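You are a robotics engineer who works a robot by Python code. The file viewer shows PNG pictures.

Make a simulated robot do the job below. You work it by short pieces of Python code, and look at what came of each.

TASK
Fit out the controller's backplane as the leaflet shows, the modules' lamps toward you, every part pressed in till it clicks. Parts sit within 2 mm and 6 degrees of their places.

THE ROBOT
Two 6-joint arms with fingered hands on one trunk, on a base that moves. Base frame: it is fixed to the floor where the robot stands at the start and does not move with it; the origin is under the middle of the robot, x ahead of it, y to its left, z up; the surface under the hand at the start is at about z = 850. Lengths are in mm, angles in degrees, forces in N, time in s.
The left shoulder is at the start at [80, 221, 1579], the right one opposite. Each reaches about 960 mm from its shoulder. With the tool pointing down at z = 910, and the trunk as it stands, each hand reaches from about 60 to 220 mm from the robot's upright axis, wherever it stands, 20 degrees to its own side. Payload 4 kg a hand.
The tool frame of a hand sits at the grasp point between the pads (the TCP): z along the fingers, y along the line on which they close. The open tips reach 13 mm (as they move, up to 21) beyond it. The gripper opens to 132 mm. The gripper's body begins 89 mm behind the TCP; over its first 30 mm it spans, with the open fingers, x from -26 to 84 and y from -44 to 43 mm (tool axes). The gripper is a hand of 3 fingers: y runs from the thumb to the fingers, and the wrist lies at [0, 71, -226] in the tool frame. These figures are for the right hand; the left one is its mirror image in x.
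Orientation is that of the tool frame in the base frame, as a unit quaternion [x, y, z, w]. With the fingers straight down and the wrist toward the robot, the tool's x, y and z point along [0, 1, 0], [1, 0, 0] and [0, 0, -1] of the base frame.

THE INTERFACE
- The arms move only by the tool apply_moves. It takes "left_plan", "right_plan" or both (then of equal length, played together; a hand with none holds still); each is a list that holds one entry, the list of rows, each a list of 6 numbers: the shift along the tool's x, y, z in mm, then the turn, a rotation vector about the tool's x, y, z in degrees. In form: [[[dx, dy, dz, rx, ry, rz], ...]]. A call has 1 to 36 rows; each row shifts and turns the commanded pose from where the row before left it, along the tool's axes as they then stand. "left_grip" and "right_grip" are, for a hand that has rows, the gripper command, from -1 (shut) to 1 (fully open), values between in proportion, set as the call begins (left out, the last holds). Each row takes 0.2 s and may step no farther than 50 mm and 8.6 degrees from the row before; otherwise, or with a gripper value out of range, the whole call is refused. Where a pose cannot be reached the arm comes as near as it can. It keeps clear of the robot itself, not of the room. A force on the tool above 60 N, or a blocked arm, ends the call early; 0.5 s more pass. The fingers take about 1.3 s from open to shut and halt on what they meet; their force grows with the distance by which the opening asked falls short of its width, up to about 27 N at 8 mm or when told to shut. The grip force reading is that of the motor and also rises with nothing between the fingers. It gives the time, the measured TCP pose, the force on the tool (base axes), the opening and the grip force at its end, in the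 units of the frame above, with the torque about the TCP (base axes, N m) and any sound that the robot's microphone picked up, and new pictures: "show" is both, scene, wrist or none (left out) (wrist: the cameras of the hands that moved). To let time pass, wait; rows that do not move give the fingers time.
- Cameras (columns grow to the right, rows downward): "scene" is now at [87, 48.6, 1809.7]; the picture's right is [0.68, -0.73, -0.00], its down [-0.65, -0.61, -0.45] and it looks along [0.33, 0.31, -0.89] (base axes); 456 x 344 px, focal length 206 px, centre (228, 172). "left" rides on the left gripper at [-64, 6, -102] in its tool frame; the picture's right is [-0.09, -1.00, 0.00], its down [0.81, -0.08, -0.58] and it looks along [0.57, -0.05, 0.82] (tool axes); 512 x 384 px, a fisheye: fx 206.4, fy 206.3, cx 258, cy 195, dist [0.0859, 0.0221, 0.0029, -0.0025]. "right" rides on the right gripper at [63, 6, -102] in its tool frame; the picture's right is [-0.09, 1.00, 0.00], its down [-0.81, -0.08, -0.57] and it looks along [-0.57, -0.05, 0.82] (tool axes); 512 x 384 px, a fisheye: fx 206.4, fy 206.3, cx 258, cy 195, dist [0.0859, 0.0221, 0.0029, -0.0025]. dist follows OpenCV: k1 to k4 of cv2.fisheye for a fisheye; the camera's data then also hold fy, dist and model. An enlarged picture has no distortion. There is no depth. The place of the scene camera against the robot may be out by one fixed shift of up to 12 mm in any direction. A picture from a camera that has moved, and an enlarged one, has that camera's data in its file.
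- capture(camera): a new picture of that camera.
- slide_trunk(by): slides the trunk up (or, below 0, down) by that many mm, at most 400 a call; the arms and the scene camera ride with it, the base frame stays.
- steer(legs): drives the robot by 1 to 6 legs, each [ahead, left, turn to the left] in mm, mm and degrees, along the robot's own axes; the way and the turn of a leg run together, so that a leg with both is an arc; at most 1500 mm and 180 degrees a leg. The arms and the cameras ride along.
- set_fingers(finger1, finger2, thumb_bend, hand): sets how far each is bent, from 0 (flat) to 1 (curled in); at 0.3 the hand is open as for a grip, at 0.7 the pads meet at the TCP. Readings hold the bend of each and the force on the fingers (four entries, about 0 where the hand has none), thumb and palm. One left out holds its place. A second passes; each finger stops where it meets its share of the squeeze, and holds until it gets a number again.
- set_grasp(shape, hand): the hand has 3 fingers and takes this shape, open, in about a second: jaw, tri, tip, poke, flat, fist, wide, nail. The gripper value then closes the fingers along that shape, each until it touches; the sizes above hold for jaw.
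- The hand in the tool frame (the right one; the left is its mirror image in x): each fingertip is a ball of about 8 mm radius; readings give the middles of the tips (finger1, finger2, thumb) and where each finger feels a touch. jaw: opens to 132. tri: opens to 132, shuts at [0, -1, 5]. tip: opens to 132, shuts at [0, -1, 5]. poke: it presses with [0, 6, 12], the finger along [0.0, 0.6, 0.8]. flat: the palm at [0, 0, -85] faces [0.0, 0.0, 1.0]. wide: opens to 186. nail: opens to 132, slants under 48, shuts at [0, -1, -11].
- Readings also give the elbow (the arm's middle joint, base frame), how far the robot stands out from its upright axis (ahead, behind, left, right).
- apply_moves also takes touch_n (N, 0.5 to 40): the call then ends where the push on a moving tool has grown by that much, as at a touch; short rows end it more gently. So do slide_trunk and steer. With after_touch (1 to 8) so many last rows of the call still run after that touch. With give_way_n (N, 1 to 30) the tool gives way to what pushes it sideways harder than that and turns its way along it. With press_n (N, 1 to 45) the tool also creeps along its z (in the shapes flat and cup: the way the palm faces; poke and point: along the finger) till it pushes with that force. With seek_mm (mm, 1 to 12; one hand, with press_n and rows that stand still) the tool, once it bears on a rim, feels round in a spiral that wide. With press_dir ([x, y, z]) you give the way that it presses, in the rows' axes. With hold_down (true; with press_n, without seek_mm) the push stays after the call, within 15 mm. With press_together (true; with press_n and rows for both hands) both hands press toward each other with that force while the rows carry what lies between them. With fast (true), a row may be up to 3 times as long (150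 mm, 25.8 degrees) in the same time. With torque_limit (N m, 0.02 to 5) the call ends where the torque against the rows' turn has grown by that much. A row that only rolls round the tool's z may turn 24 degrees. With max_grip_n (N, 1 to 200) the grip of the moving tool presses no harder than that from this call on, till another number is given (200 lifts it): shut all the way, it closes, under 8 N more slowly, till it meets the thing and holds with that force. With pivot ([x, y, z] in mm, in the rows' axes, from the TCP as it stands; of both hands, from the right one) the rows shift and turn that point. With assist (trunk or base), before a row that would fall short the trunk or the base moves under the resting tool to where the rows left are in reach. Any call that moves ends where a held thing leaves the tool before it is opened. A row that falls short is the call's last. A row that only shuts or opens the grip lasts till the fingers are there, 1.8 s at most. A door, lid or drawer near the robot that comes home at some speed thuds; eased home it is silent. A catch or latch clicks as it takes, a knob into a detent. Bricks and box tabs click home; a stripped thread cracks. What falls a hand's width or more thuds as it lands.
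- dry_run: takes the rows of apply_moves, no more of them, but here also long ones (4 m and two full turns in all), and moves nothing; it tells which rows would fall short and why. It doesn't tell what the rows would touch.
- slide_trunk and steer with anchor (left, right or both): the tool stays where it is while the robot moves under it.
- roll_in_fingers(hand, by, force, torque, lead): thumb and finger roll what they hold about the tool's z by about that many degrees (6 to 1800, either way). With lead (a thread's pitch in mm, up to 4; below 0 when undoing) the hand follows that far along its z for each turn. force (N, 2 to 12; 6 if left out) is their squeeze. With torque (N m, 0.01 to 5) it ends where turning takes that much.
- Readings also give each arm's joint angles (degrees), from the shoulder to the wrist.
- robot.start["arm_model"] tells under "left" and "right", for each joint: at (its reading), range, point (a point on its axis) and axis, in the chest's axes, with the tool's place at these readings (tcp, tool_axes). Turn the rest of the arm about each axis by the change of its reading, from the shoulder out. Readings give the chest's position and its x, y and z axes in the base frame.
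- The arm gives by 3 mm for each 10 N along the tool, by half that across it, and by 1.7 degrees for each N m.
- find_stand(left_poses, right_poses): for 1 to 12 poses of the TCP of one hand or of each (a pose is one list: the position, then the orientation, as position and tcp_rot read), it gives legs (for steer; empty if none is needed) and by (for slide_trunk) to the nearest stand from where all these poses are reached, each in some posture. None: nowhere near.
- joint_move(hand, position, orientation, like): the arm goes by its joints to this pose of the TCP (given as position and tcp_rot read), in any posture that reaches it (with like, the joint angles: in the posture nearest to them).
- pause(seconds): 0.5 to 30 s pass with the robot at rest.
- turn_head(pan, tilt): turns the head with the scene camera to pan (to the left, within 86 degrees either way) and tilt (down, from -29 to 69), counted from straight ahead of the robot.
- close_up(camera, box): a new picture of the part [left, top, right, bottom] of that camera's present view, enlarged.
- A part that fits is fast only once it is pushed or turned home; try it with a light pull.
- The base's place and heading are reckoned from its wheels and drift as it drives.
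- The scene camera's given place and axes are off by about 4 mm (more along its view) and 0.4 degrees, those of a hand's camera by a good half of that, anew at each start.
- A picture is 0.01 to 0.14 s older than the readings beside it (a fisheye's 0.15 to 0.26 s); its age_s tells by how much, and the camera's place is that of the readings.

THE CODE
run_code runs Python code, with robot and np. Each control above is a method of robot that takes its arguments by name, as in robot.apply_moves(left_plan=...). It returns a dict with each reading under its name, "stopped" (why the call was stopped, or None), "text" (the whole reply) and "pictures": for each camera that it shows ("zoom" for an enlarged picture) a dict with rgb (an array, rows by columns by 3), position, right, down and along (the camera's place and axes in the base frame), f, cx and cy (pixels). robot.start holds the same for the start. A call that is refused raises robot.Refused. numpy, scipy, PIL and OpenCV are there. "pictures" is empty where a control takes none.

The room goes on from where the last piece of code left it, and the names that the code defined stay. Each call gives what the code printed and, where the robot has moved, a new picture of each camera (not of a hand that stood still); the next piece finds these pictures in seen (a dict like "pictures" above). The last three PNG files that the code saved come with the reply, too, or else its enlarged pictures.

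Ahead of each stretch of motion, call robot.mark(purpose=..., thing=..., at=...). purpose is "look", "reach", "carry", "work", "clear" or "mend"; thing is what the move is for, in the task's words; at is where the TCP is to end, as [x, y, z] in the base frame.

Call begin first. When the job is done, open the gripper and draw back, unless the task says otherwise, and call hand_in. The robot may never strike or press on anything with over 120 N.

Request:
begin()

```text
The code runs in /workdir/runs/start0.
clock: 0.0
left_position: [729.2, 223.0, 1091.8]
left_tcp_rot: [0.685, 0.685, 0.174, 0.176]
left_force: [0.3, 0.0, 0.5]
left_wrist_torque: [-0.01, 0.03, 0.02]
left_grip_width: 131.8
left_gripper_force: 0.1
left_shape: jaw
left_bend: [0.3, 0.3, 0.3]
left_finger forces: [0.0, 0.1, 0.0, 0.0, 0.1, 0.0]
left_fingertips: [[-12.5, 73.4, 4.9], [12.6, 74.1, 4.8], [-0.2, -74.8, 4.2]]
left_joint angles: [0.0, 36.7, 0.0, 63.9, 0.0, -111.8, 0.0]
left_elbow: [329.7, 220.1, 1300.0]
right_position: [607.6, 87.3, 1088.9]
right_tcp_rot: [0.707, 0.707, -0.002, 0.0]
right_force: [0.5, 0.0, 0.8]
right_wrist_torque: [-0.02, -0.04, 0.02]
right_grip_width: 132.0
right_gripper_force: 0.0
right_shape: jaw
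right_bend: [0.3, 0.3, 0.3]
right_finger forces: [0.1, 0.1, 0.0, 0.1, 0.0, 0.0]
right_fingertips: [[12.6, 74.2, 4.5], [-11.5, 73.4, 4.6], [-0.5, -74.8, 4.0]]
right_joint angles: [-27.3, 58.0, 0.0, 22.5, 19.0, -115.7, 30.1]
right_elbow: [379.5, -65.7, 1411.0]
trunk travel left (down, up): [-831.0, 9.0]
robot x, y, heading: [-0.8, -3.4, -0.1]
stands out: [807.0, 290.0, 294.0, 316.0]
chest position: [6.2, 1.7, 1579.3]
chest axes: [[1.0, 0.0, -0.0037], [0.0, 1.0, -0.0009], [0.0037, 0.0009, 1.0]]
head pan, tilt: [43.0, 63.3]
at 0 s; pictures: scene, right, left
```

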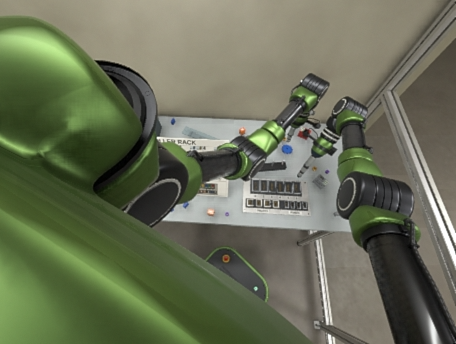

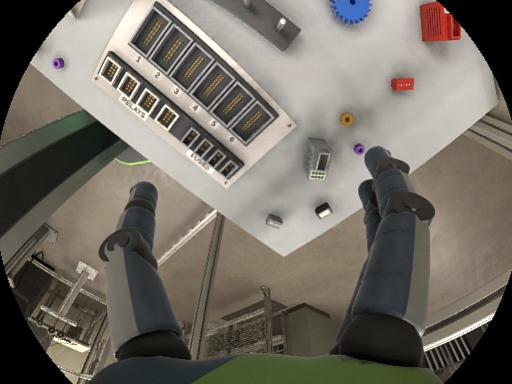

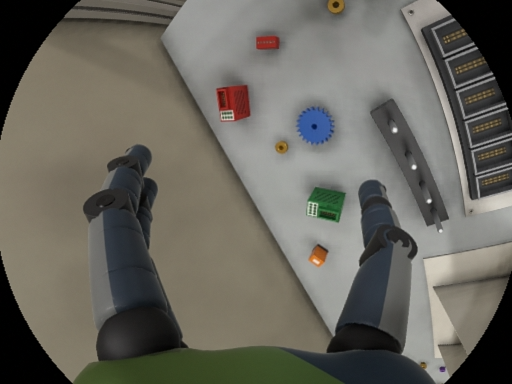

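```python
import numpy as np, cv2
from PIL import Image
print(robot.start.keys())
for k,v in robot.start['pictures'].items():
    print(k,{a:b for a,b in v.items() if a!='rgb'}, v['rgb'].shape)
print(robot.start['arm_model'])
r=robot.close_up(camera='scene',box=[150,110,360,240])
print(r['text'])
z=r['pictures']['zoom']; print({a:b for a,b in z.items() if a!='rgb'}, z['rgb'].shape)
```

```text
dict_keys(['stopped', 'text', 'clock', 'left_position', 'left_tcp_rot', 'left_force', 'left_wrist_torque', 'left_grip_width', 'left_gripper_force', 'left_shape', 'left_bend', 'left_finger forces', 'left_fingertips', 'left_joint angles', 'left_elbow', 'right_position', 'right_tcp_rot', 'right_force', 'right_wrist_torque', 'right_grip_width', 'right_gripper_force', 'right_shape', 'right_bend', 'right_finger forces', 'right_fingertips', 'right_joint angles', 'right_elbow', 'trunk travel left (down, up)', 'robot x, y, heading', 'stands out', 'chest position', 'chest axes', 'head pan, tilt', 'pictures', 'arm_model'])
scene {'position': array([  87. ,   48.6, 1809.7]), 'right': array([ 0.6824, -0.731 , -0.0019]), 'down': array([-0.6546, -0.61  , -0.4465]), 'along': array([ 0.3252,  0.3059, -0.8948]), 'f': 205.7, 'cx': 228.0, 'cy': 172.0, 'age_s': 0.032} (344, 456, 3)
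right {'position': array([ 613.7,  151.5, 1192.9]), 'right': array([ 0.9958, -0.0914, -0.001 ]), 'down': array([-0.0741, -0.8142,  0.5758]), 'along': array([-0.0535, -0.5734, -0.8175]), 'f': 206.4, 'cx': 258.0, 'cy': 195.0, 'fy': 206.3, 'dist': array([ 0.0859,  0.0221,  0.0029, -0.0025]), 'model': 'fisheye', 'age_s': 0.214} (384, 512, 3)
left {'position': array([ 685. ,  159.5, 1185. ]), 'right': array([-0.8735, -0.095 , -0.4775]), 'down': array([-0.3436,  0.8152,  0.4664]), 'along': array([ 0.345 ,  0.5714, -0.7446]), 'f': 206.4, 'cx': 258.0, 'cy': 195.0, 'fy': 206.3, 'dist': array([ 0.0859,  0.0221,  0.0029, -0.0025]), 'model': 'fisheye', 'age_s': 0.227} (384, 512, 3)
{'left': {'at': [0.0, 36.7, 0.0, 63.89, 0.01, -111.79, 0.02], 'range': [[-107.0, 107.0], [-66.0, 124.0], [0.0, 0.0], [2.0, 147.0], [-164.0, 164.0], [-115.0, 115.0], [-172.0, 172.0]], 'point': [[73.7, 219.3, 104.2], [74.1, 219.4, 0.6], [141.7, 219.5, -89.3], [329.7, 219.6, -276.4], [444.3, 219.7, -293.2], [672.8, 219.6, -249.6], [659.4, 219.7, -318.3]], 'axis': [[-0.0037, -0.0009, 1.0], [0.0, -1.0, -0.0009], [0.0, 0.0, 0.0], [0.0, -1.0, -0.0009], [-0.9823, 0.0001, -0.1874], [0.0, -1.0, -0.0008], [0.1906, -0.0008, 0.9817]], 'slides': [False, False, False, False, False, False, False], 'tcp': [720.3, 219.9, -481.2], 'tool_axes': [[-0.0004, 1.0, 0.0009], [0.8745, -0.0001, 0.485], [0.485, 0.001, -0.8745]]}, 'right': {'at': [-27.31, 57.98, 0.0, 22.45, 19.04, -115.74, 30.14], 'range': [[-107.0, 107.0], [-66.0, 124.0], [0.0, 0.0], [2.0, 147.0], [-164.0, 164.0], [-115.0, 115.0], [-172.0, 172.0]], 'point': [[73.7, -222.4, 103.8], [74.1, -222.3, 0.2], [159.1, -178.5, -59.1], [375.1, -67.0, -165.2], [465.6, -20.4, -220.4], [669.5, 84.9, -258.2], [624.8, 84.9, -312.1]], 'axis': [[0.0037, 0.0009, -1.0], [0.4588, -0.8885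, 0.0009], [0.0, 0.0, 0.0], [0.4588, -0.8885, 0.0009], [0.8768, 0.4526, -0.1625], [0.3867, -0.8645, -0.3211], [-0.6383, 0.0004, -0.7698]], 'slides': [False, False, False, False, False, False, False], 'tcp': [600.1, 85.0, -484.2], 'tool_axes': [[-0.0002, 1.0, 0.0007], [1.0, 0.0002, 0.0059], [0.0059, 0.0007, -1.0]]}}
2.17 times; it has an f, cx and cy of its own
{'position': array([  87. ,   48.6, 1809.7]), 'right': array([ 0.6824, -0.731 , -0.0019]), 'down': array([-0.6546, -0.61  , -0.4465]), 'along': array([ 0.3252,  0.3059, -0.8948]), 'f': 446.6, 'cx': 169.4, 'cy': 165.5, 'age_s': 0.032} (344, 456, 3)
at 0 s; pictures: 002_zoom.png
```

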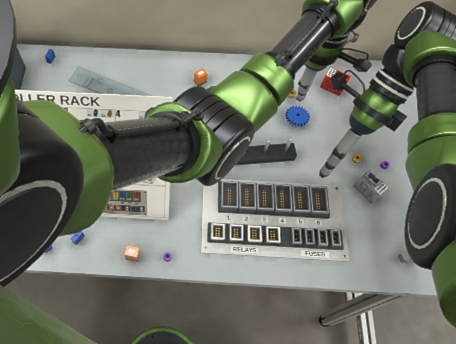

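```python
import os
def save(img,name): Image.fromarray(np.asarray(img).astype(np.uint8)).save(name)
def zoom(cam,box):
    return robot.close_up(camera=cam,box=list(map(float,box)))['pictures']['zoom']
def mosaic(ims,cols,name):
    h=max(i.shape[0] for i in ims); w=max(i.shape[1] for i in ims)
    rows=(len(ims)+cols-1)//cols
    M=np.zeros((h*rows,w*cols,3),np.uint8)
    for k,i in enumerate(ims):
        M[(k//cols)*h:(k//cols)*h+i.shape[0],(k%cols)*w:(k%cols)*w+i.shape[1]]=i
    save(M,name)
a=zoom('scene',[152,132,228,189]); b=zoom('scene',[160,170,236,227]); c=zoom('scene',[238,165,314,222]); d=zoom('scene',[265,110,341,167])
mosaic([a['rgb'],b['rgb'],c['rgb'],d['rgb']],2,'m1.png')
a=zoom('right',[80,0,310,195]); b=zoom('right',[250,120,400,240]); c=zoom('left',[200,20,360,140]); d=zoom('left',[270,160,430,280])
mosaic([a['rgb'],b['rgb'],c['rgb'],d['rgb']],2,'m2.png')
```

```text
at 0 s; pictures: m1.png, m2.png
```

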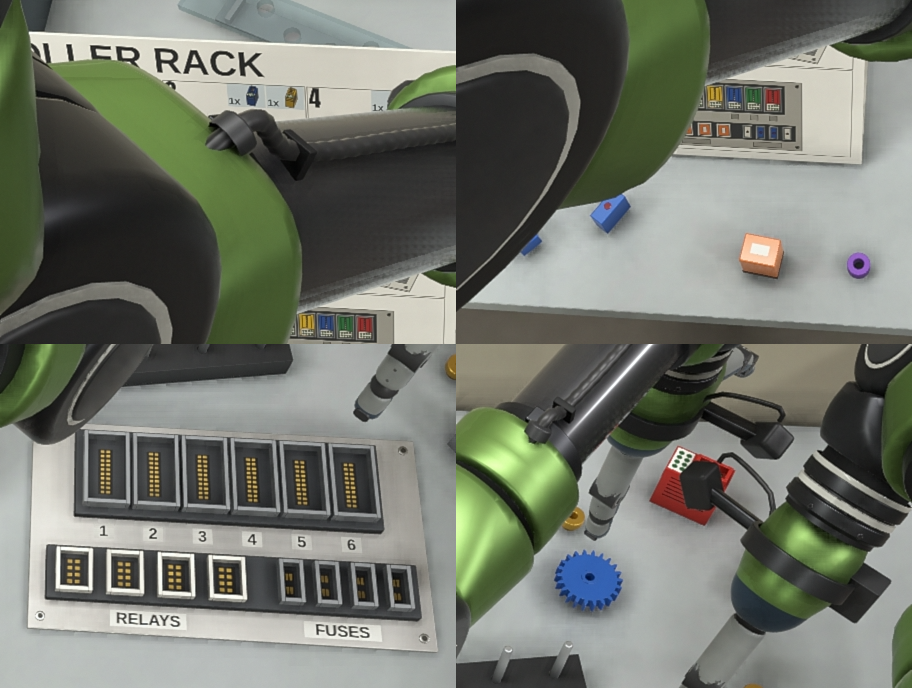

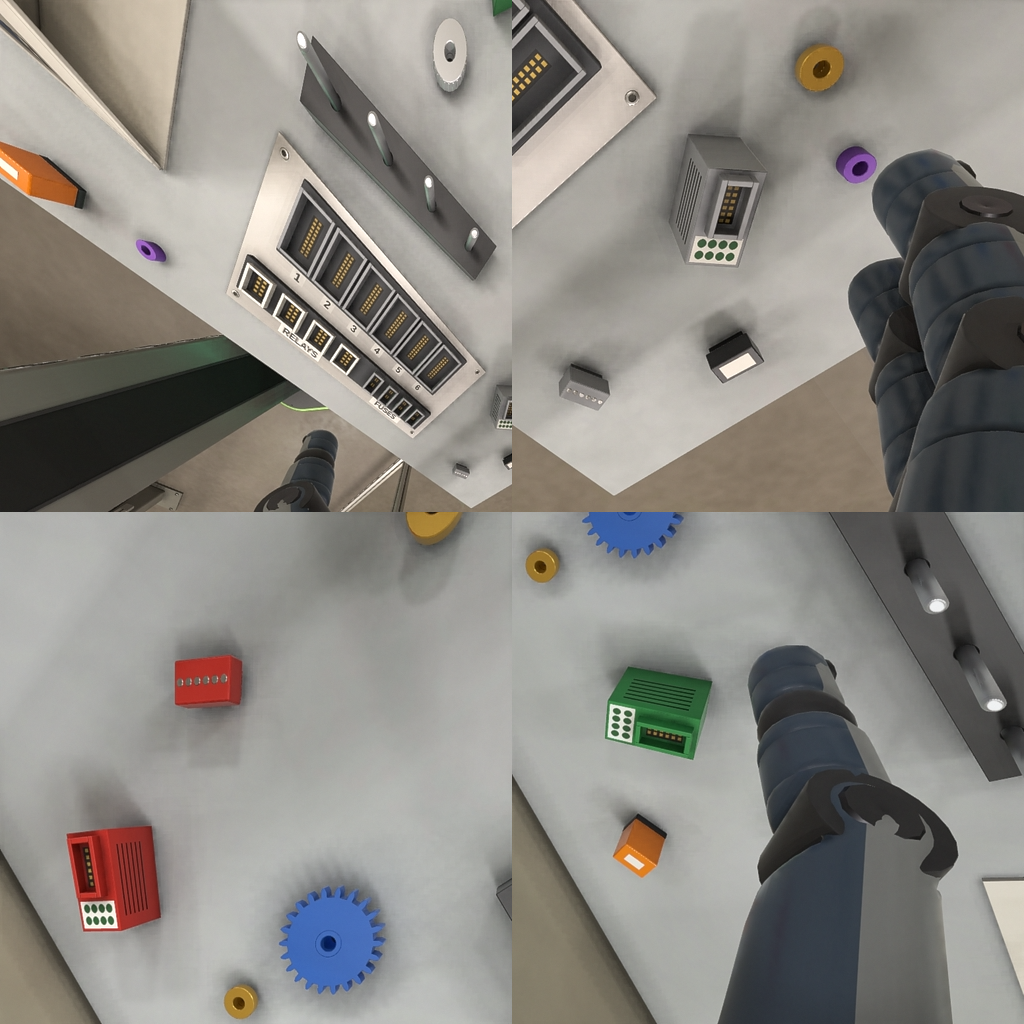

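```python
from scipy.spatial.transform import Rotation as Rot
def camR(c): 
    M=np.array([c['right'],c['down'],c['along']],float)
    u,s,vt=np.linalg.svd(M); return u@vt
def proj(c,P):
    P=np.asarray(P,float); sh=P.shape[:-1]
    X=(P.reshape(-1,3)-c['position'])@camR(c).T
    if c.get('model')=='fisheye':
        r=np.hypot(X[:,0],X[:,1]); th=np.arctan2(r,X[:,2]); k=c['dist']
        td=th*(1+k[0]*th**2+k[1]*th**4+k[2]*th**6+k[3]*th**8)
        s=td/np.maximum(r,1e-9)
        uv=np.c_[c['f']*X[:,0]*s+c['cx'],c['fy']*X[:,1]*s+c['cy']]
        uv[th>1.5]=-1e4
    else:
        uv=np.c_[c['f']*X[:,0]/X[:,2]+c['cx'],c.get('fy',c['f'])*X[:,1]/X[:,2]+c['cy']]
        uv[X[:,2]<=0]=-1e4
    return uv.reshape(sh+(2,))
def ray(c,uv):
    uv=np.asarray(uv,float).reshape(-1,2)
    x=(uv[:,0]-c['cx'])/c['f']; y=(uv[:,1]-c['cy'])/c.get('fy',c['f'])
    if c.get('model')=='fisheye':
        td=np.hypot(x,y); th=td.copy(); k=c['dist']
        for _ in range(20):
            f=th*(1+k[0]*th**2+k[1]*th**4+k[2]*th**6+k[3]*th**8)-td
            df=1+3*k[0]*th**2+5*k[1]*th**4+7*k[2]*th**6+9*k[3]*th**8
            th-=f/df
        s=np.sin(th)/np.maximum(td,1e-9)
        d=np.c_[x*s,y*s,np.cos(th)]
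    else:
        d=np.c_[x,y,np.ones_like(x)]; d/=np.linalg.norm(d,axis=1)[:,None]
    return d@camR(c)
def onz(c,uv,z):
    d=ray(c,uv); t=(z-c['position'][2])/d[:,2]
    return c['position']+d*t[:,None]
def ortho(c,z,x0,x1,y0,y1,s=1.0,ang=0,grid=50):
    # picture: up = +x', left=+y'  (frame rotated by ang)
    xs=np.arange(x1,x0,-1/s); ys=np.arange(y1,y0,-1/s)
    Y,X=np.meshgrid(ys,xs); a=np.radians(ang)
    P=np.stack([X*np.cos(a)-Y*np.sin(a),X*np.sin(a)+Y*np.cos(a),np.full_like(X,z)],-1)
    uv=proj(c,P).astype(np.float32)
    im=cv2.remap(np.ascontiguousarray(c['rgb']),uv[...,0],uv[...,1],cv2.INTER_CUBIC)
    if grid:
        for gx in np.arange(np.ceil(x0/grid)*grid,x1,grid):
            r=int(round((x1-gx)*s)); cv2.line(im,(0,r),(8,r),(255,255,0),1); cv2.putText(im,str(int(gx)),(10,r+4),0,0.35,(255,255,0),1)
        for gy in np.arange(np.ceil(y0/grid)*grid,y1,grid):
            r=int(round((y1-gy)*s)); cv2.line(im,(r,0),(r,8),(255,255,0),1); cv2.putText(im,str(int(gy)),(r-10,20),0,0.35,(255,255,0),1)
    return im
S0=robot.start['pictures']
zs=zoom('scene',[150,100,370,266])
ims=[ortho(zs,850,100,1000,-300,900,0.8),ortho(S0['right'],850,100,1000,-300,900,0.8),ortho(S0['left'],850,100,1000,-300,900,0.8)]
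for i,m in enumerate(ims): save(m,f'o{i}.png')
```

```text
at 0 s; pictures: o0.png, o1.png, o2.png
```

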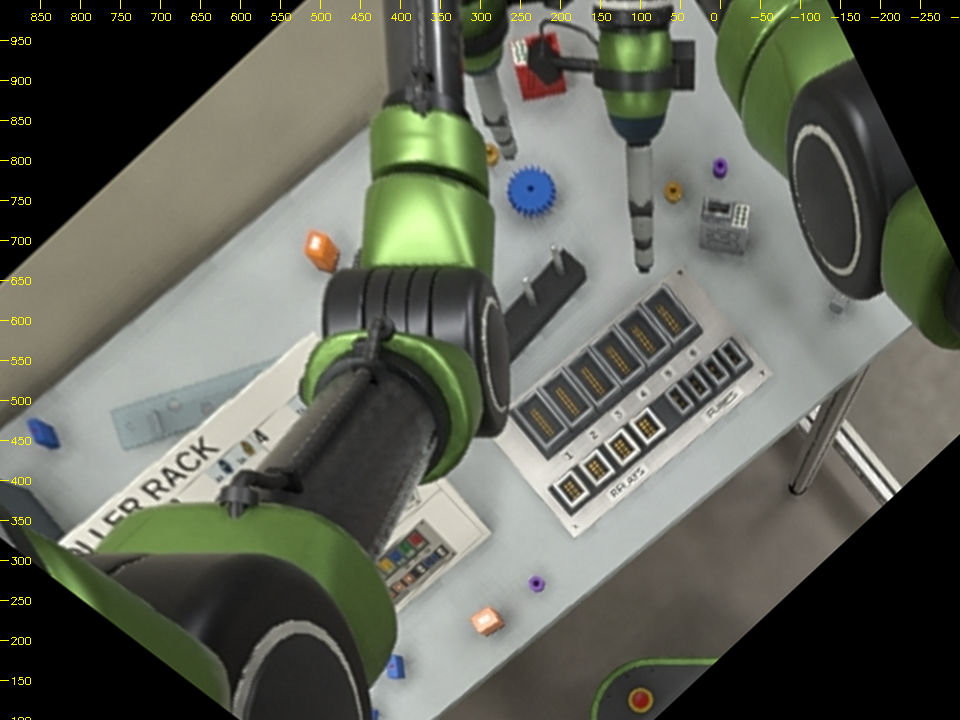

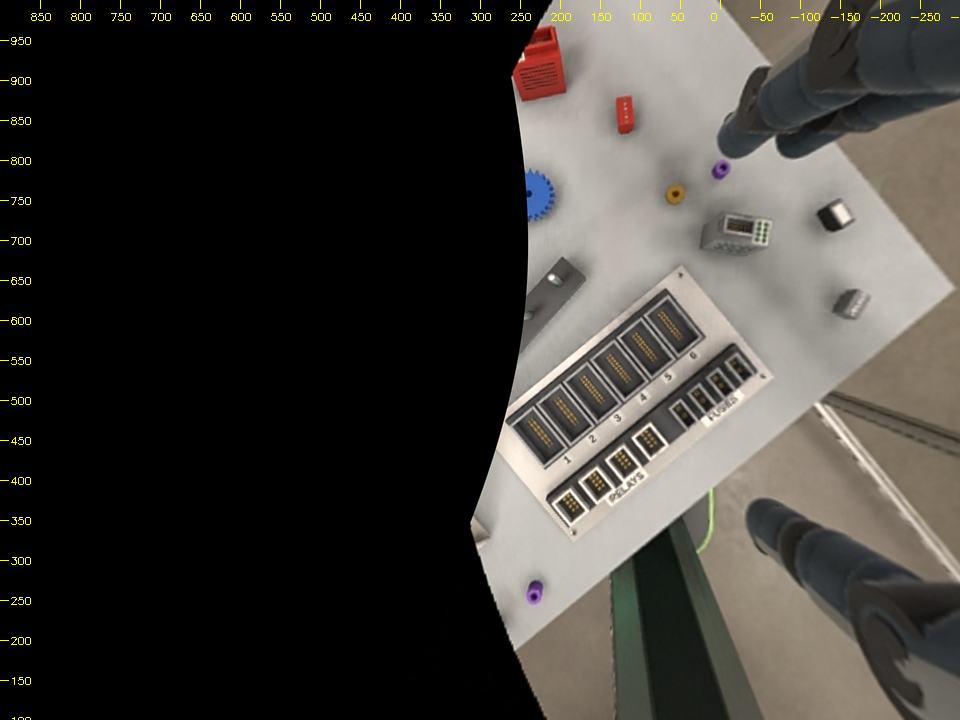

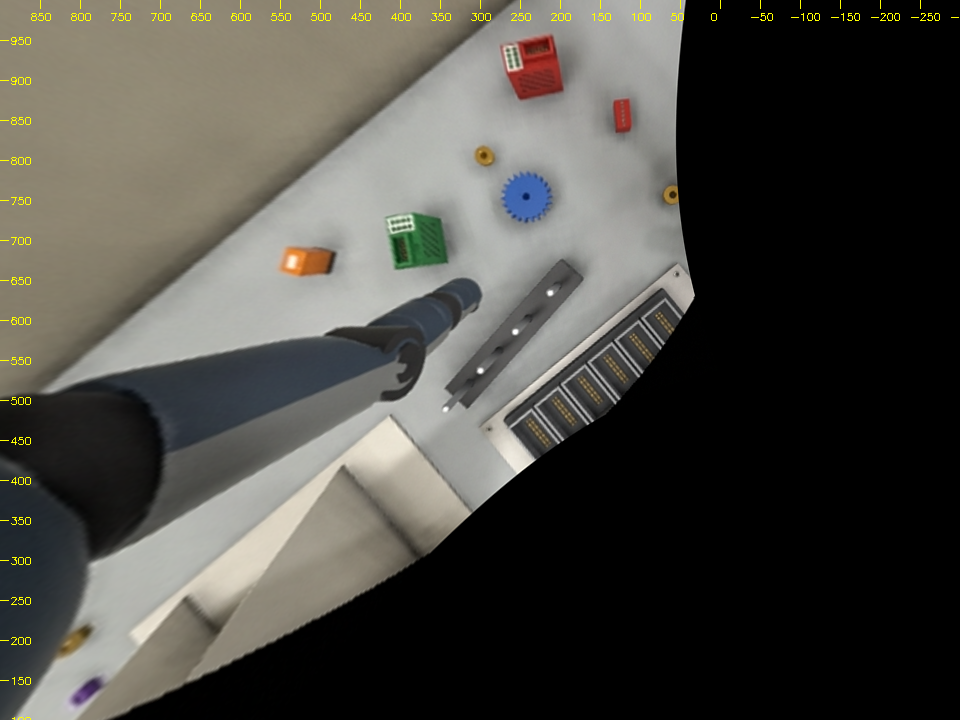

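```python
from scipy.optimize import least_squares
AM=robot.start['arm_model']
def rv(ax,deg):
    ax=np.asarray(ax,float); n=np.linalg.norm(ax)
    return np.eye(3) if n<1e-9 else Rot.from_rotvec(ax/n*np.radians(deg)).as_matrix()
def orthon(M):
    u,s,vt=np.linalg.svd(M); return u@vt
def fk(h,q,pts=False):
    m=AM[h]; R=np.eye(3); t=np.zeros(3); P=[]
    for i in range(7):
        p=np.array(m['point'][i]); P.append(R@p+t)
        Ri=rv(m['axis'][i],q[i]-m['at'][i]); t=R@(p-Ri@p)+t; R=R@Ri
    pos=R@np.array(m['tcp'])+t; Rt=R@orthon(np.array(m['tool_axes']).T)
    return (pos,Rt,np.array(P)) if pts else (pos,Rt)
IDX=[0,1,3,4,5,6]
def ik(h,pos,R,q0):
    m=AM[h]; lo=np.array([m['range'][i][0] for i in IDX]); hi=np.array([m['range'][i][1] for i in IDX])
    def f(x):
        q=np.zeros(7); q[IDX]=x; p,Rt=fk(h,q)
        return np.r_[p-pos,Rot.from_matrix(Rt@R.T).as_rotvec()*200]
    x0=np.clip(np.array(q0,float)[IDX],lo+0.01,hi-0.01)
    s=least_squares(f,x0,bounds=(lo,hi),max_nfev=60,xtol=1e-6,ftol=1e-6)
    q=np.zeros(7); q[IDX]=s.x
    return q,np.linalg.norm(s.fun)
ST=robot.start
for h in ['left','right']:
    p,R,P=fk(h,ST[h+'_joint angles'],True)
    C=np.array(ST['chest axes']).T
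    print(h,C@p+ST['chest position'],ST[h+'_position']); print(np.round(P,1))
    print(np.linalg.norm(P[3]-P[1]),np.linalg.norm(P[5]-P[3]))
a=zoom('left',[400,220,512,384]); b=zoom('left',[380,290,500,384]); c=zoom('right',[10,0,140,110]); d=zoom('scene',[150,110,226,167])
mosaic([a['rgb'],b['rgb'],c['rgb'],d['rgb']],2,'m1.png')
print(ST['text'][:3000])
```

```text
left [ 724.7151136   221.17647116 1095.29687849] [729.2, 223.0, 1091.8]
[[ 7.370e+01  2.193e+02  1.042e+02]
 [ 7.410e+01  2.194e+02  6.000e-01]
 [ 1.417e+02  2.195e+02 -8.930e+01]
 [ 3.297e+02  2.196e+02 -2.764e+02]
 [ 4.443e+02  2.197e+02 -2.932e+02]
 [ 6.728e+02  2.196e+02 -2.495e+02]
 [ 6.594e+02  2.197e+02 -3.182e+02]]
376.9090075867118 344.14510168972134
right [ 605.16855133   86.37228969 1093.18511932] [607.6, 87.3, 1088.9]
[[ 7.370e+01 -2.224e+02  1.038e+02]
 [ 7.410e+01 -2.223e+02  2.000e-01]
 [ 1.591e+02 -1.785e+02 -5.910e+01]
 [ 3.752e+02 -6.700e+01 -1.651e+02]
 [ 4.657e+02 -2.040e+01 -2.202e+02]
 [ 6.697e+02  8.490e+01 -2.577e+02]
 [ 6.251e+02  8.490e+01 -3.117e+02]]
376.9300332953054 344.08425167315124
clock: 0.0
left_position: [729.2, 223.0, 1091.8]
left_tcp_rot: [0.685, 0.685, 0.174, 0.176]
left_force: [0.3, 0.0, 0.5]
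left_wrist_torque: [-0.01, 0.03, 0.02]
left_grip_width: 131.8
left_gripper_force: 0.1
left_shape: jaw
left_bend: [0.3, 0.3, 0.3]
left_finger forces: [0.0, 0.1, 0.0, 0.0, 0.1, 0.0]
left_fingertips: [[-12.5, 73.4, 4.9], [12.6, 74.1, 4.8], [-0.2, -74.8, 4.2]]
left_joint angles: [0.0, 36.7, 0.0, 63.9, 0.0, -111.8, 0.0]
left_elbow: [329.7, 220.1, 1300.0]
right_position: [607.6, 87.3, 1088.9]
right_tcp_rot: [0.707, 0.707, -0.002, 0.0]
right_force: [0.5, 0.0, 0.8]
right_wrist_torque: [-0.02, -0.04, 0.02]
right_grip_width: 132.0
right_gripper_force: 0.0
right_shape: jaw
right_bend: [0.3, 0.3, 0.3]
right_finger forces: [0.1, 0.1, 0.0, 0.1, 0.0, 0.0]
right_fingertips: [[12.6, 74.2, 4.5], [-11.5, 73.4, 4.6], [-0.5, -74.8, 4.0]]
right_joint angles: [-27.3, 58.0, 0.0, 22.5, 19.0, -115.7, 30.1]
right_elbow: [379.5, -65.7, 1411.0]
trunk travel left (down, up): [-831.0, 9.0]
robot x, y, heading: [-0.8, -3.4, -0.1]
stands out: [807.0, 290.0, 294.0, 316.0]
chest position: [6.2, 1.7, 1579.3]
chest axes: [[1.0, 0.0, -0.0037], [0.0, 1.0, -0.0009], [0.0037, 0.0009, 1.0]]
head pan, tilt: [43.0, 63.3]
at 0 s; pictures: m1.png
```

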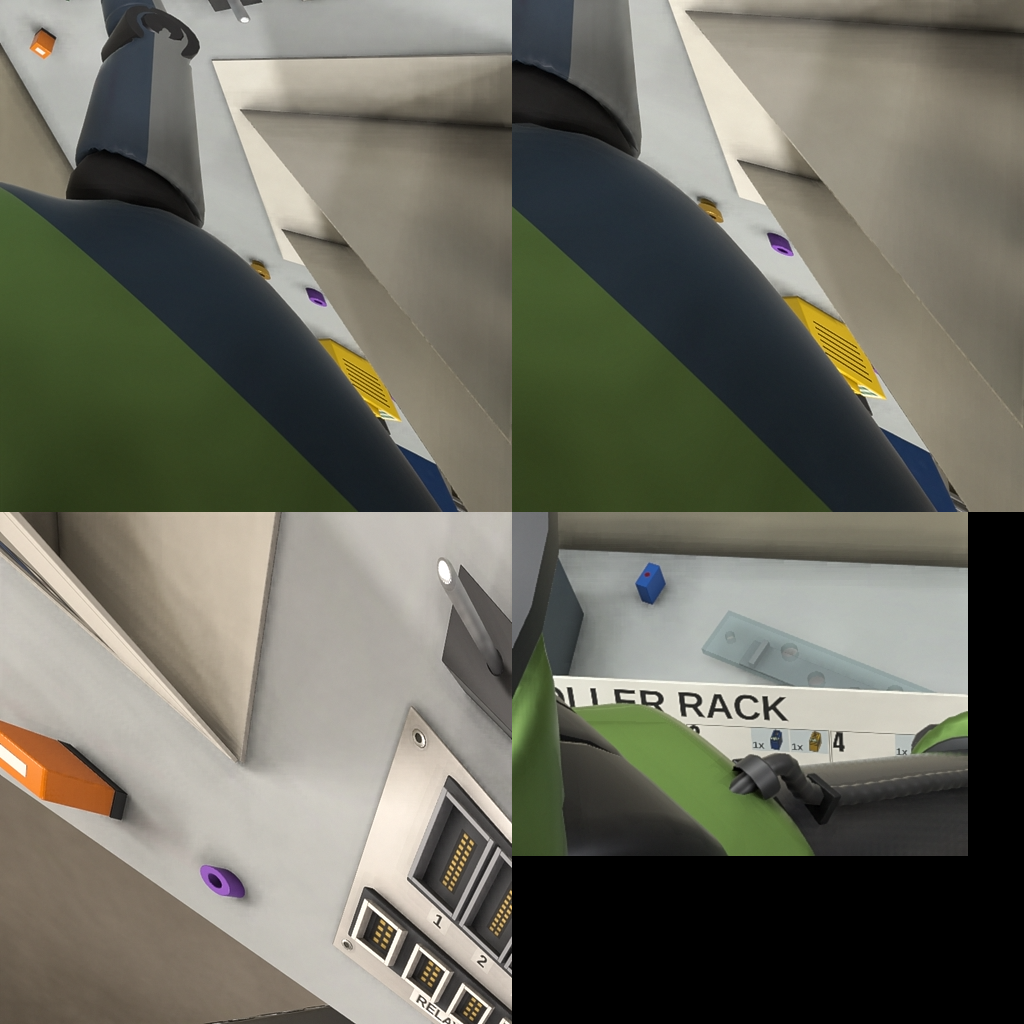

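```python
np.set_printoptions(precision=1,suppress=True,linewidth=160)
c=zoom('right',[10,0,140,110]); d=zoom('scene',[150,110,226,167]); e=zoom('scene',[160,170,236,227])
pb=onz(c,[[243,763-512]],850)[0]; print('bottom right corner (right cam)',pb)
pe=onz(e,[[862-456,163]],850)[0]; print('scene',pe)
ed=onz(e,[[0,305],[455,332]],850); print('front edge',ed)
fe=onz(zoom('right',[250,120,400,240]),[[613-512,494]],850); print('corner',fe)
dv=ed[0]-fe[0]; A=np.degrees(np.arctan2(dv[1],dv[0]))-90; print('A',A)
U=np.array([np.cos(np.radians(A)),np.sin(np.radians(A)),0]); V=np.array([-U[1],U[0],0])
v0=pb@V; print(pb@U,v0)
for px in [(0,527-512),(120,645-512),(0,560-512),(205,737-512)]:
    dd=ray(c,[px])[0]; t=(v0-c['position']@V)/(dd@V); p=c['position']+t*dd; print(px,p@U,p[2])
for px in [(555-512,677-512),(967-512,695-512)]:
    for z in [1080,1120,1160,1200]:
        p=onz(d,[px],z)[0]; print(z,p@U,p@V)
r=robot.dry_run(right_plan=[[[-50,-100,170,0,0,0]]]); print(r['text'])
```

```text
bottom right corner (right cam) [331.5 287.7 850. ]
scene [334.3 284.2 850. ]
front edge [[ 33.9 435.7 850. ]
 [259.9 163.  850. ]]
corner [[ 640.6 -293.6  850. ]]
A 39.76015441278295
438.82095841545464 9.095248442673599
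(0, 15) 481.02631598756915 944.5809950660783
(120, 133) 465.44026689386305 910.9721659449574
(0, 48) 470.72184037280397 945.5641152347187
(205, 225) 443.4844513024828 872.8537245426126
1080 611.7577818531304 319.8695845403205
1120 583.5930541207272 301.3330667004134
1160 555.428326388324 282.79654886050616
1200 527.2635986559208 264.260031020599
1080 612.6373091178774 21.839841376379596
1120 584.4243682970956 19.640434303304907
1160 556.2114274763138 17.441027230230233
1200 527.998486655532 15.241620157155516
right hand would fall short: row 1 (row 1: joint 5 at its end (1 is at the shoulder); short by 173.0 mm and 0.0 degrees; another posture of the arm reaches the last pose; with assist the robot looks for a place from which the rows are in reach)
right fingertips at the last pose, as now bent (base frame): [[579.0, 47.0, 917.0], [579.0, 23.0, 917.0], [430.0, 35.0, 918.0]]
at 0 s; pictures: scene, 017_zoom.png, 018_zoom.png, 019_zoom.png
```

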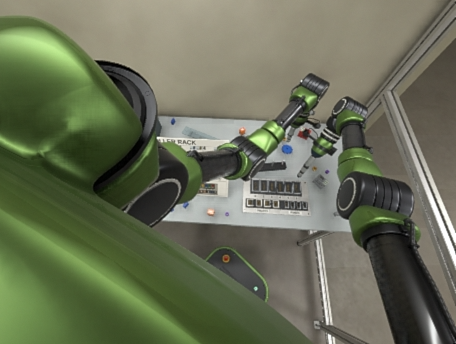

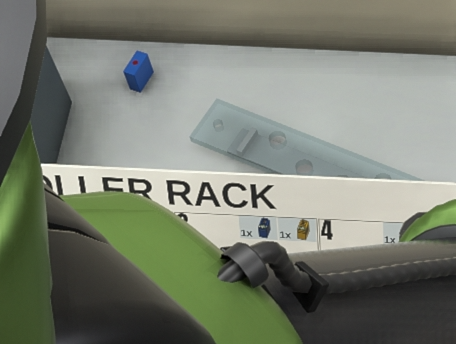

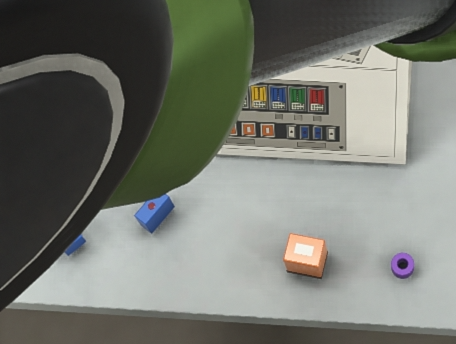

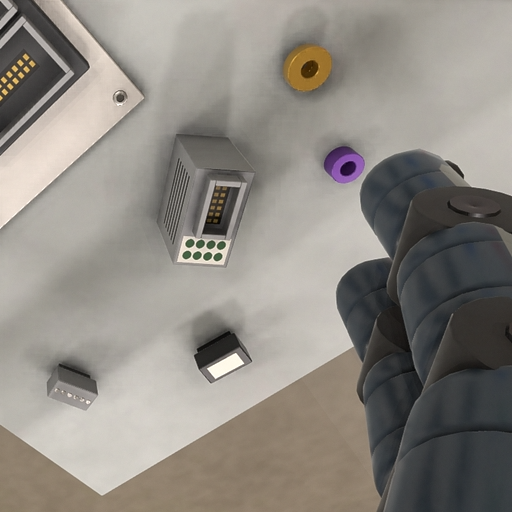

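```python
from scipy.spatial.transform import Slerp
from scipy.interpolate import CubicSpline, PchipInterpolator
LAST=dict(robot.start)
def upd(r):
    for k,v in r.items():
        if k not in('pictures',): LAST[k]=v
    return r
def pose(h,r=None):
    r=r or LAST
    return np.array(r[h+'_position'],float),Rot.from_quat(r[h+'_tcp_rot']).as_matrix()
def chest(r=None):
    r=r or LAST
    return np.array(r['chest position'],float),orthon(np.array(r['chest axes']).T)
def Rdown(yaw):   # tool z down, tool y at heading yaw
    a=np.radians(yaw); y=np.array([np.cos(a),np.sin(a),0]); z=np.array([0,0,-1.]); return np.c_[np.cross(y,z),y,z]
def yaw_of(R): return np.degrees(np.arctan2(R[1,1],R[0,1]))
def fkw(h,q,ch=None,pts=False):
    c,C=ch or chest(); p,R,P=fk(h,q,True)
    return (C@p+c,C@R,P@C.T+c) if pts else (C@p+c,C@R)
def ikw(h,p,R,q0=None,ch=None):
    c,C=ch or chest()
    return ik(h,C.T@(np.asarray(p,float)-c),C.T@R,LAST[h+'_joint angles'] if q0 is None else q0)
def rows_from(p0,R0,poses):
    rows=[]
    for p,R in poses:
        rows.append([float(x) for x in np.r_[R0.T@(p-p0),np.degrees(Rot.from_matrix(R0.T@R).as_rotvec())]]); p0,R0=p,R
    return rows
def ease(n,a=2.0,b=2.5):
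    t=np.arange(n)+0.5
    v=np.minimum(1,np.minimum((t+0.3)/a,(n-t+0.1)/b)); return np.cumsum(v)/v.sum()
def resample(P,Rs,n=None,vmax=45,wmax=8.0,a=2.0,b=2.5):
    P=np.array(P); RR=Rot.from_matrix(np.array(Rs))
    d=np.linalg.norm(np.diff(P,axis=0),axis=1)/vmax
    w=np.degrees((RR[:-1].inv()*RR[1:]).magnitude())/wmax
    s=np.r_[0,np.cumsum(np.maximum(np.maximum(d,w),1e-7))]
    if n is None:
        n=1
        while np.diff(np.r_[0,ease(n,a,b)]).max()*s[-1]>1.0: n+=1
    ss=np.minimum(ease(n,a,b)*s[-1],s[-1])
    Q=np.c_[[np.interp(ss,s,P[:,i]) for i in range(3)]].T
    RQ=Slerp(s,RR)(ss).as_matrix()
    return [(Q[i],RQ[i]) for i in range(n)]
def dense_joint(h,qs,end=None,N=120):
    # joint path from the present joints through qs; anchored to measured start and (optional) exact end pose
    qs=np.array([LAST[h+'_joint angles']]+[list(q) for q in qs],float)
    t=np.r_[0,np.cumsum(np.abs(np.diff(qs,axis=0)).max(1)+1e-3)]
    Q=PchipInterpolator(t,qs)(np.linspace(0,t[-1],N))
    F=[fkw(h,q) for q in Q]; p0,R0=pose(h)
    e0=p0-F[0][0]; r0=Rot.from_matrix(R0@F[0][1].T).as_rotvec()
    if end is None: e1,r1=e0,r0
    else: e1=end[0]-F[-1][0]; r1=Rot.from_matrix(end[1]@F[-1][1].T).as_rotvec()
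    P=[];Rs=[]
    for i,(p,R) in enumerate(F):
        k=i/(N-1); P.append(p+e0*(1-k)+e1*k); Rs.append(Rot.from_rotvec(r0*(1-k)+r1*k).as_matrix()@R)
    return P,Rs,Q
def T(u,v,z): return U*u+V*v+np.array([0,0,z],float)+TO
def toT(p): p=np.asarray(p,float)-TO; return np.stack([p@U,p@V,p[...,2]],-1)
TO=np.zeros(3)
def body(h,q,ch=None):
    p,R,P=fkw(h,q,ch,True); S=[]
    for a,b,r in [(P[1],P[3],68),(P[3],P[5],58)]:
        for k in np.linspace(0,1,9): S.append(np.r_[a+(b-a)*k,r])
    sx=1 if h=='right' else -1
    for l,r in [([0,71,-226],58),([0,40,-185],50),([0,10,-145],48),([0,0,-115],46),([63*sx,6,-108],24),([55*sx,20,-140],25),([0,55,-70],24),([0,-55,-70],20),([0,68,-35],22),([0,-68,-35],16),([0,74,0],18),([0,-74,0],12)]:
        S.append(np.r_[p+R@np.array(l,float),r])
    return np.array(S)
def dist_leaflet(Pt):
    # wedge: u 439..640, v 5..440, z 850..1165 (sloped front)
    uu=np.array([439,556,640.]); zz=np.array([850,1165,850.]); X=Pt[:,[0,2]]
    ds=[]
    for i in range(2):
        a=np.array([uu[i],zz[i]]); b=np.array([uu[i+1],zz[i+1]]); t=np.clip((X-a)@(b-a)/((b-a)@(b-a)),0,1)
        ds.append(np.linalg.norm(X-(a+t[:,None]*(b-a)),axis=1))
    d=np.min(ds,0); inside=(X[:,1]<np.interp(X[:,0],uu,zz,left=0,right=0)); d[inside]=0
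    dv=np.maximum(0,np.maximum(LV[0]-Pt[:,1],Pt[:,1]-LV[1]))
    return np.hypot(d,dv)
LV=[5,480]
def clear(h,q,ch=None):
    S=body(h,q,ch); Pt=toT(S[:,:3]); r=S[:,3]
    return dict(leaf=(dist_leaflet(Pt)-r).min(),wall=(940-Pt[:,0]-r).min(),fence=(Pt[:,1]+720-r).min(),z=(Pt[:,2]-r).min())
def minclear(h,Q,ch=None):
    cs=[clear(h,q,ch) for q in Q]; return {k:round(min(c[k] for c in cs)) for k in cs[0]}
# left target
for rad,az,z,ry in [(450,50,1250,-120),(480,50,1250,-135),(520,48,1250,-135)]:
    p=np.array([80+rad*np.cos(np.radians(az)),221+rad*np.sin(np.radians(az)),z])
    for s in (1,-1):
        q,e=ikw('left',p,Rdown(az+ry),[az,30,0,80,s*40,-80,s*100]); print(rad,ry,q,round(e,1),clear('left',q))
```

```text
450 -120 [  40.    25.     0.   121.5  -46.6 -115.   172. ] 182.5 {'leaf': np.float64(115.79245526149899), 'wall': np.float64(249.80193508248703), 'fence': np.float64(770.6196674249034), 'z': np.float64(1187.6808183902854)}
450 -120 [  41.6   20.4    0.   118.8  -41.3 -115.  -137.8] 0.7 {'leaf': np.float64(88.4628896367328), 'wall': np.float64(248.41803996306896), 'fence': np.float64(770.6201283884558), 'z': np.float64(1173.122323265502)}
480 -135 [  43.    26.1    0.   117.3  -31.8 -111.6  172. ] 153.2 {'leaf': np.float64(112.65456291769664), 'wall': np.float64(209.8642596564813), 'fence': np.float64(770.620520951768), 'z': np.float64(1191.4378931350993)}
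480 -135 [  43.4   22.1    0.   116.1  -31.9 -107.7 -146.7] 0.0 {'leaf': np.float64(96.696622360079), 'wall': np.float64(210.03124345257834), 'fence': np.float64(770.6206386810544), 'z': np.float64(1178.1993025407514)}
520 -135 [  42.5   28.6    0.   111.   -26.7 -105.8  172. ] 159.2 {'leaf': np.float64(106.27908664390279), 'wall': np.float64(164.22999850400436), 'fence': np.float64(770.6203827334169), 'z': np.float64(1200.2863917091693)}
520 -135 [  41.9   26.8    0.   108.   -31.1 -104.6 -145.2] 0.0 {'leaf': np.float64(110.66154428743886), 'wall': np.float64(165.8279241379065), 'fence': np.float64(770.6202280232862), 'z': np.float64(1193.723266775123)}
at 0 s; pictures: none, as the robot has not moved
```

```python
az=50; pL=np.array([80+470*np.cos(np.radians(az)),221+470*np.sin(np.radians(az)),1255]); RL=Rdown(az-130)
qL,e=ikw('left',pL,RL,[az,30,0,80,-40,-80,-100]); print(qL,e)
q0=np.array(LAST['left_joint angles']); qm=q0+(qL-q0)*0.5; qm[0]=10; qm[1]=31; qm[3]=102; qm[5]=-107
P,Rs,Q=dense_joint('left',[qm,qL]); print(minclear('left',Q))
pl=resample(P,Rs); n=len(pl); print(n); print(np.array([p for p,R in pl]))
qR=np.array(LAST['right_joint angles']); qR[0]=-8
P2,Rs2,Q2=dense_joint('right',[qR]); print(minclear('right',Q2))
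pr=resample(P2,Rs2,n=n)
rl=rows_from(*pose('left'),pl); rr=rows_from(*pose('right'),pr)
print(robot.dry_run(left_plan=[rl],right_plan=[rr])['text'])
c0,C0=chest()
for a in [0,10,20,30,40]:
    Rz=rv([0,0,1],a); ch=(Rz@c0,Rz@C0)
    print(a,{k:round(v) for k,v in clear('left',qL,ch).items()},{k:round(v) for k,v in clear('right',qR,ch).items()})
```

```text
[  42.7   22.     0.   117.3  -35.3 -110.7 -144.1] 2.278426380852667e-13
{'leaf': 98, 'wall': 147, 'fence': 340, 'z': 1048}
20
[[ 735.5  221.7 1102.8]
 [ 747.6  220.4 1128.4]
 [ 757.3  222.  1157.5]
 [ 762.7  227.2 1186.5]
 [ 763.3  236.3 1214.4]
 [ 758.9  249.7 1239.6]
 [ 749.3  267.2 1260.6]
 [ 734.5  288.5 1275.6]
 [ 715.2  312.5 1283.4]
 [ 690.7  341.9 1285.2]
 [ 662.7  376.5 1284.5]
 [ 633.8  410.3 1282.3]
 [ 603.3  442.6 1279.1]
 [ 571.   472.9 1275.3]
 [ 536.7  501.  1270.9]
 [ 500.5  526.5 1266.2]
 [ 462.5  549.1 1261.3]
 [ 422.8  568.6 1256.1]
 [ 396.6  579.2 1252.8]
 [ 386.6  582.9 1251.5]]
{'leaf': 259, 'wall': 308, 'fence': 89, 'z': 1075}
every row is in reach
left fingertips at the last pose, as now bent (base frame): [[385.0, 505.0, 1249.0], [409.0, 509.0, 1249.0], [371.0, 654.0, 1250.0]]
right fingertips at the last pose, as now bent (base frame): [[751.0, -119.0, 1087.0], [743.0, -142.0, 1087.0], [606.0, -81.0, 1088.0]]
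0 {'leaf': 98, 'wall': 225, 'fence': 771, 'z': 1178} {'leaf': 455, 'wall': 392, 'fence': 89, 'z': 1075}
10 {'leaf': 80, 'wall': 274, 'fence': 804, 'z': 1178} {'leaf': 366, 'wall': 300, 'fence': 182, 'z': 1075}
20 {'leaf': 73, 'wall': 338, 'fence': 833, 'z': 1178} {'leaf': 273, 'wall': 226, 'fence': 291, 'z': 1075}
30 {'leaf': 103, 'wall': 407, 'fence': 856, 'z': 1178} {'leaf': 175, 'wall': 171, 'fence': 410, 'z': 1075}
40 {'leaf': 171, 'wall': 490, 'fence': 873, 'z': 1178} {'leaf': 76, 'wall': 138, 'fence': 432, 'z': 1075}
at 0 s; pictures: scene
```

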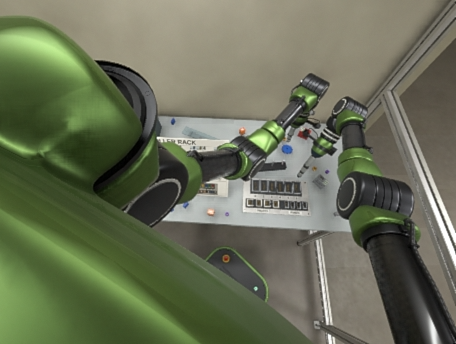

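```python
def brief(r,h=None):
    ks=['stopped','clock','robot x, y, heading','chest position']
    for hh in ([h] if h else ['left','right']):
        ks+=[hh+'_'+k for k in ['position','force','grip_width','gripper_force','joint angles']]
    print('; '.join(f'{k}={r.get(k)}' for k in ks))
    for ln in r['text'].split('\n'):
        if ':' not in ln or ln.split(':')[0] not in robot.start: print('  >>',ln)
robot.mark(purpose='look',thing='the leaflet',at=[387,583,1251])
r=upd(robot.apply_moves(left_plan=[rl],right_plan=[rr])); brief(r)
if not r['stopped']:
    r=upd(robot.steer(legs=[[0,0,39.8]])); brief(r)
    r=upd(robot.turn_head(pan=8,tilt=56)); brief(r)
```

```text
stopped=None; clock=5.3; robot x, y, heading=[-0.8, -3.4, -0.1]; chest position=[4.9, 2.0, 1577.2]; left_position=[383.8, 578.9, 1253.8]; left_force=[-0.5, -0.6, 0.4]; left_grip_width=131.8; left_gripper_force=0.0; left_joint angles=[42.7, 21.7, 0.0, 118.1, -35.3, -111.1, -144.3]; right_position=[681.7, -104.3, 1089.9]; right_force=[1.0, -0.3, -0.1]; right_grip_width=132.0; right_gripper_force=0.2; right_joint angles=[-7.8, 61.1, 0.0, 16.1, 18.6, -113.0, 28.9]
  >> left joints allow a turn about the tool's z of: [40.0, -10.0]
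  >> right joints allow a turn about the tool's z of: [140.0, 0.0]
stopped=None; clock=7.7; robot x, y, heading=[-0.9, -2.4, 39.4]; chest position=[3.6, 3.7, 1577.8]; left_position=[-70.9, 690.9, 1253.7]; left_force=[0.3, -0.3, 0.1]; left_grip_width=131.8; left_gripper_force=0.0; left_joint angles=[42.6, 21.7, 0.0, 118.1, -35.4, -111.2, -144.3]; right_position=[595.3, 352.4, 1089.8]; right_force=[0.3, 0.7, 0.9]; right_grip_width=132.0; right_gripper_force=0.0; right_joint angles=[-7.8, 61.1, 0.0, 16.1, 18.6, -113.0, 28.9]
stopped=None; clock=9.1; robot x, y, heading=[-0.9, -2.4, 39.3]; chest position=[2.4, 4.3, 1577.8]; left_position=[-71.4, 691.4, 1253.4]; left_force=[-0.2, -0.4, -0.5]; left_grip_width=131.8; left_gripper_force=0.0; left_joint angles=[42.7, 21.7, 0.0, 118.1, -35.3, -111.1, -144.3]; right_position=[593.5, 352.1, 1089.6]; right_force=[0.9, 0.6, 0.1]; right_grip_width=132.0; right_gripper_force=0.1; right_joint angles=[-7.8, 61.1, 0.0, 16.1, 18.6, -113.0, 28.9]
at 9 s; pictures: scene, right, left
```

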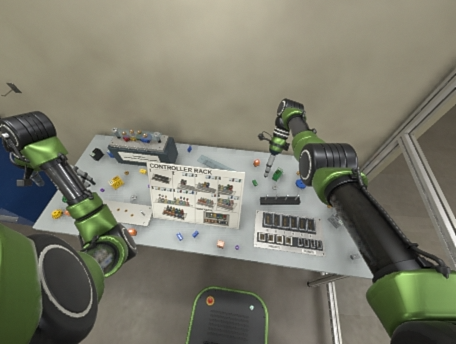

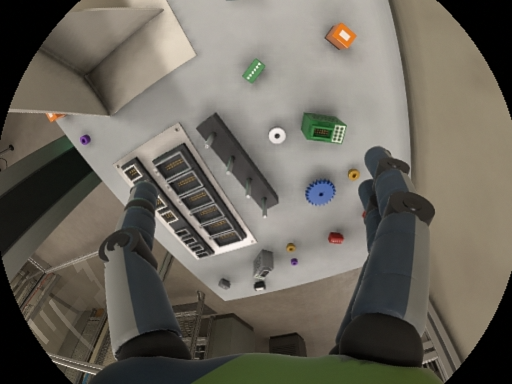

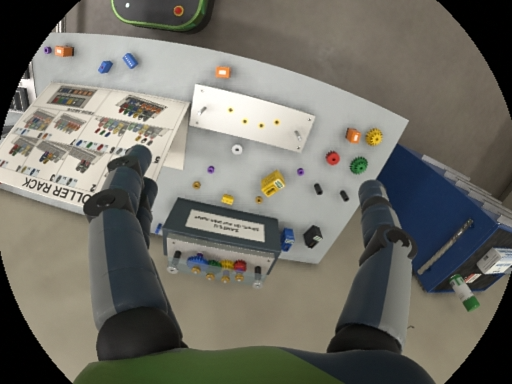

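```python
S1=dict(seen)
def up(im,k=2): return cv2.resize(im,None,fx=k,fy=k,interpolation=cv2.INTER_CUBIC)
a=zoom('scene',[146,156,250,234]); save(up(a['rgb'],2.5),'l0.png')
b=zoom('scene',[147,160,203,202]); c=zoom('scene',[194,166,250,208]); d=zoom('scene',[149,186,205,228]); e=zoom('scene',[192,190,248,232])
print(a['f'],b['f'])
mosaic([up(x['rgb'],1.7) for x in (b,c,d,e)],2,'l1.png')
```

```text
901.8 1674.8
at 9 s; pictures: l0.png, l1.png
```

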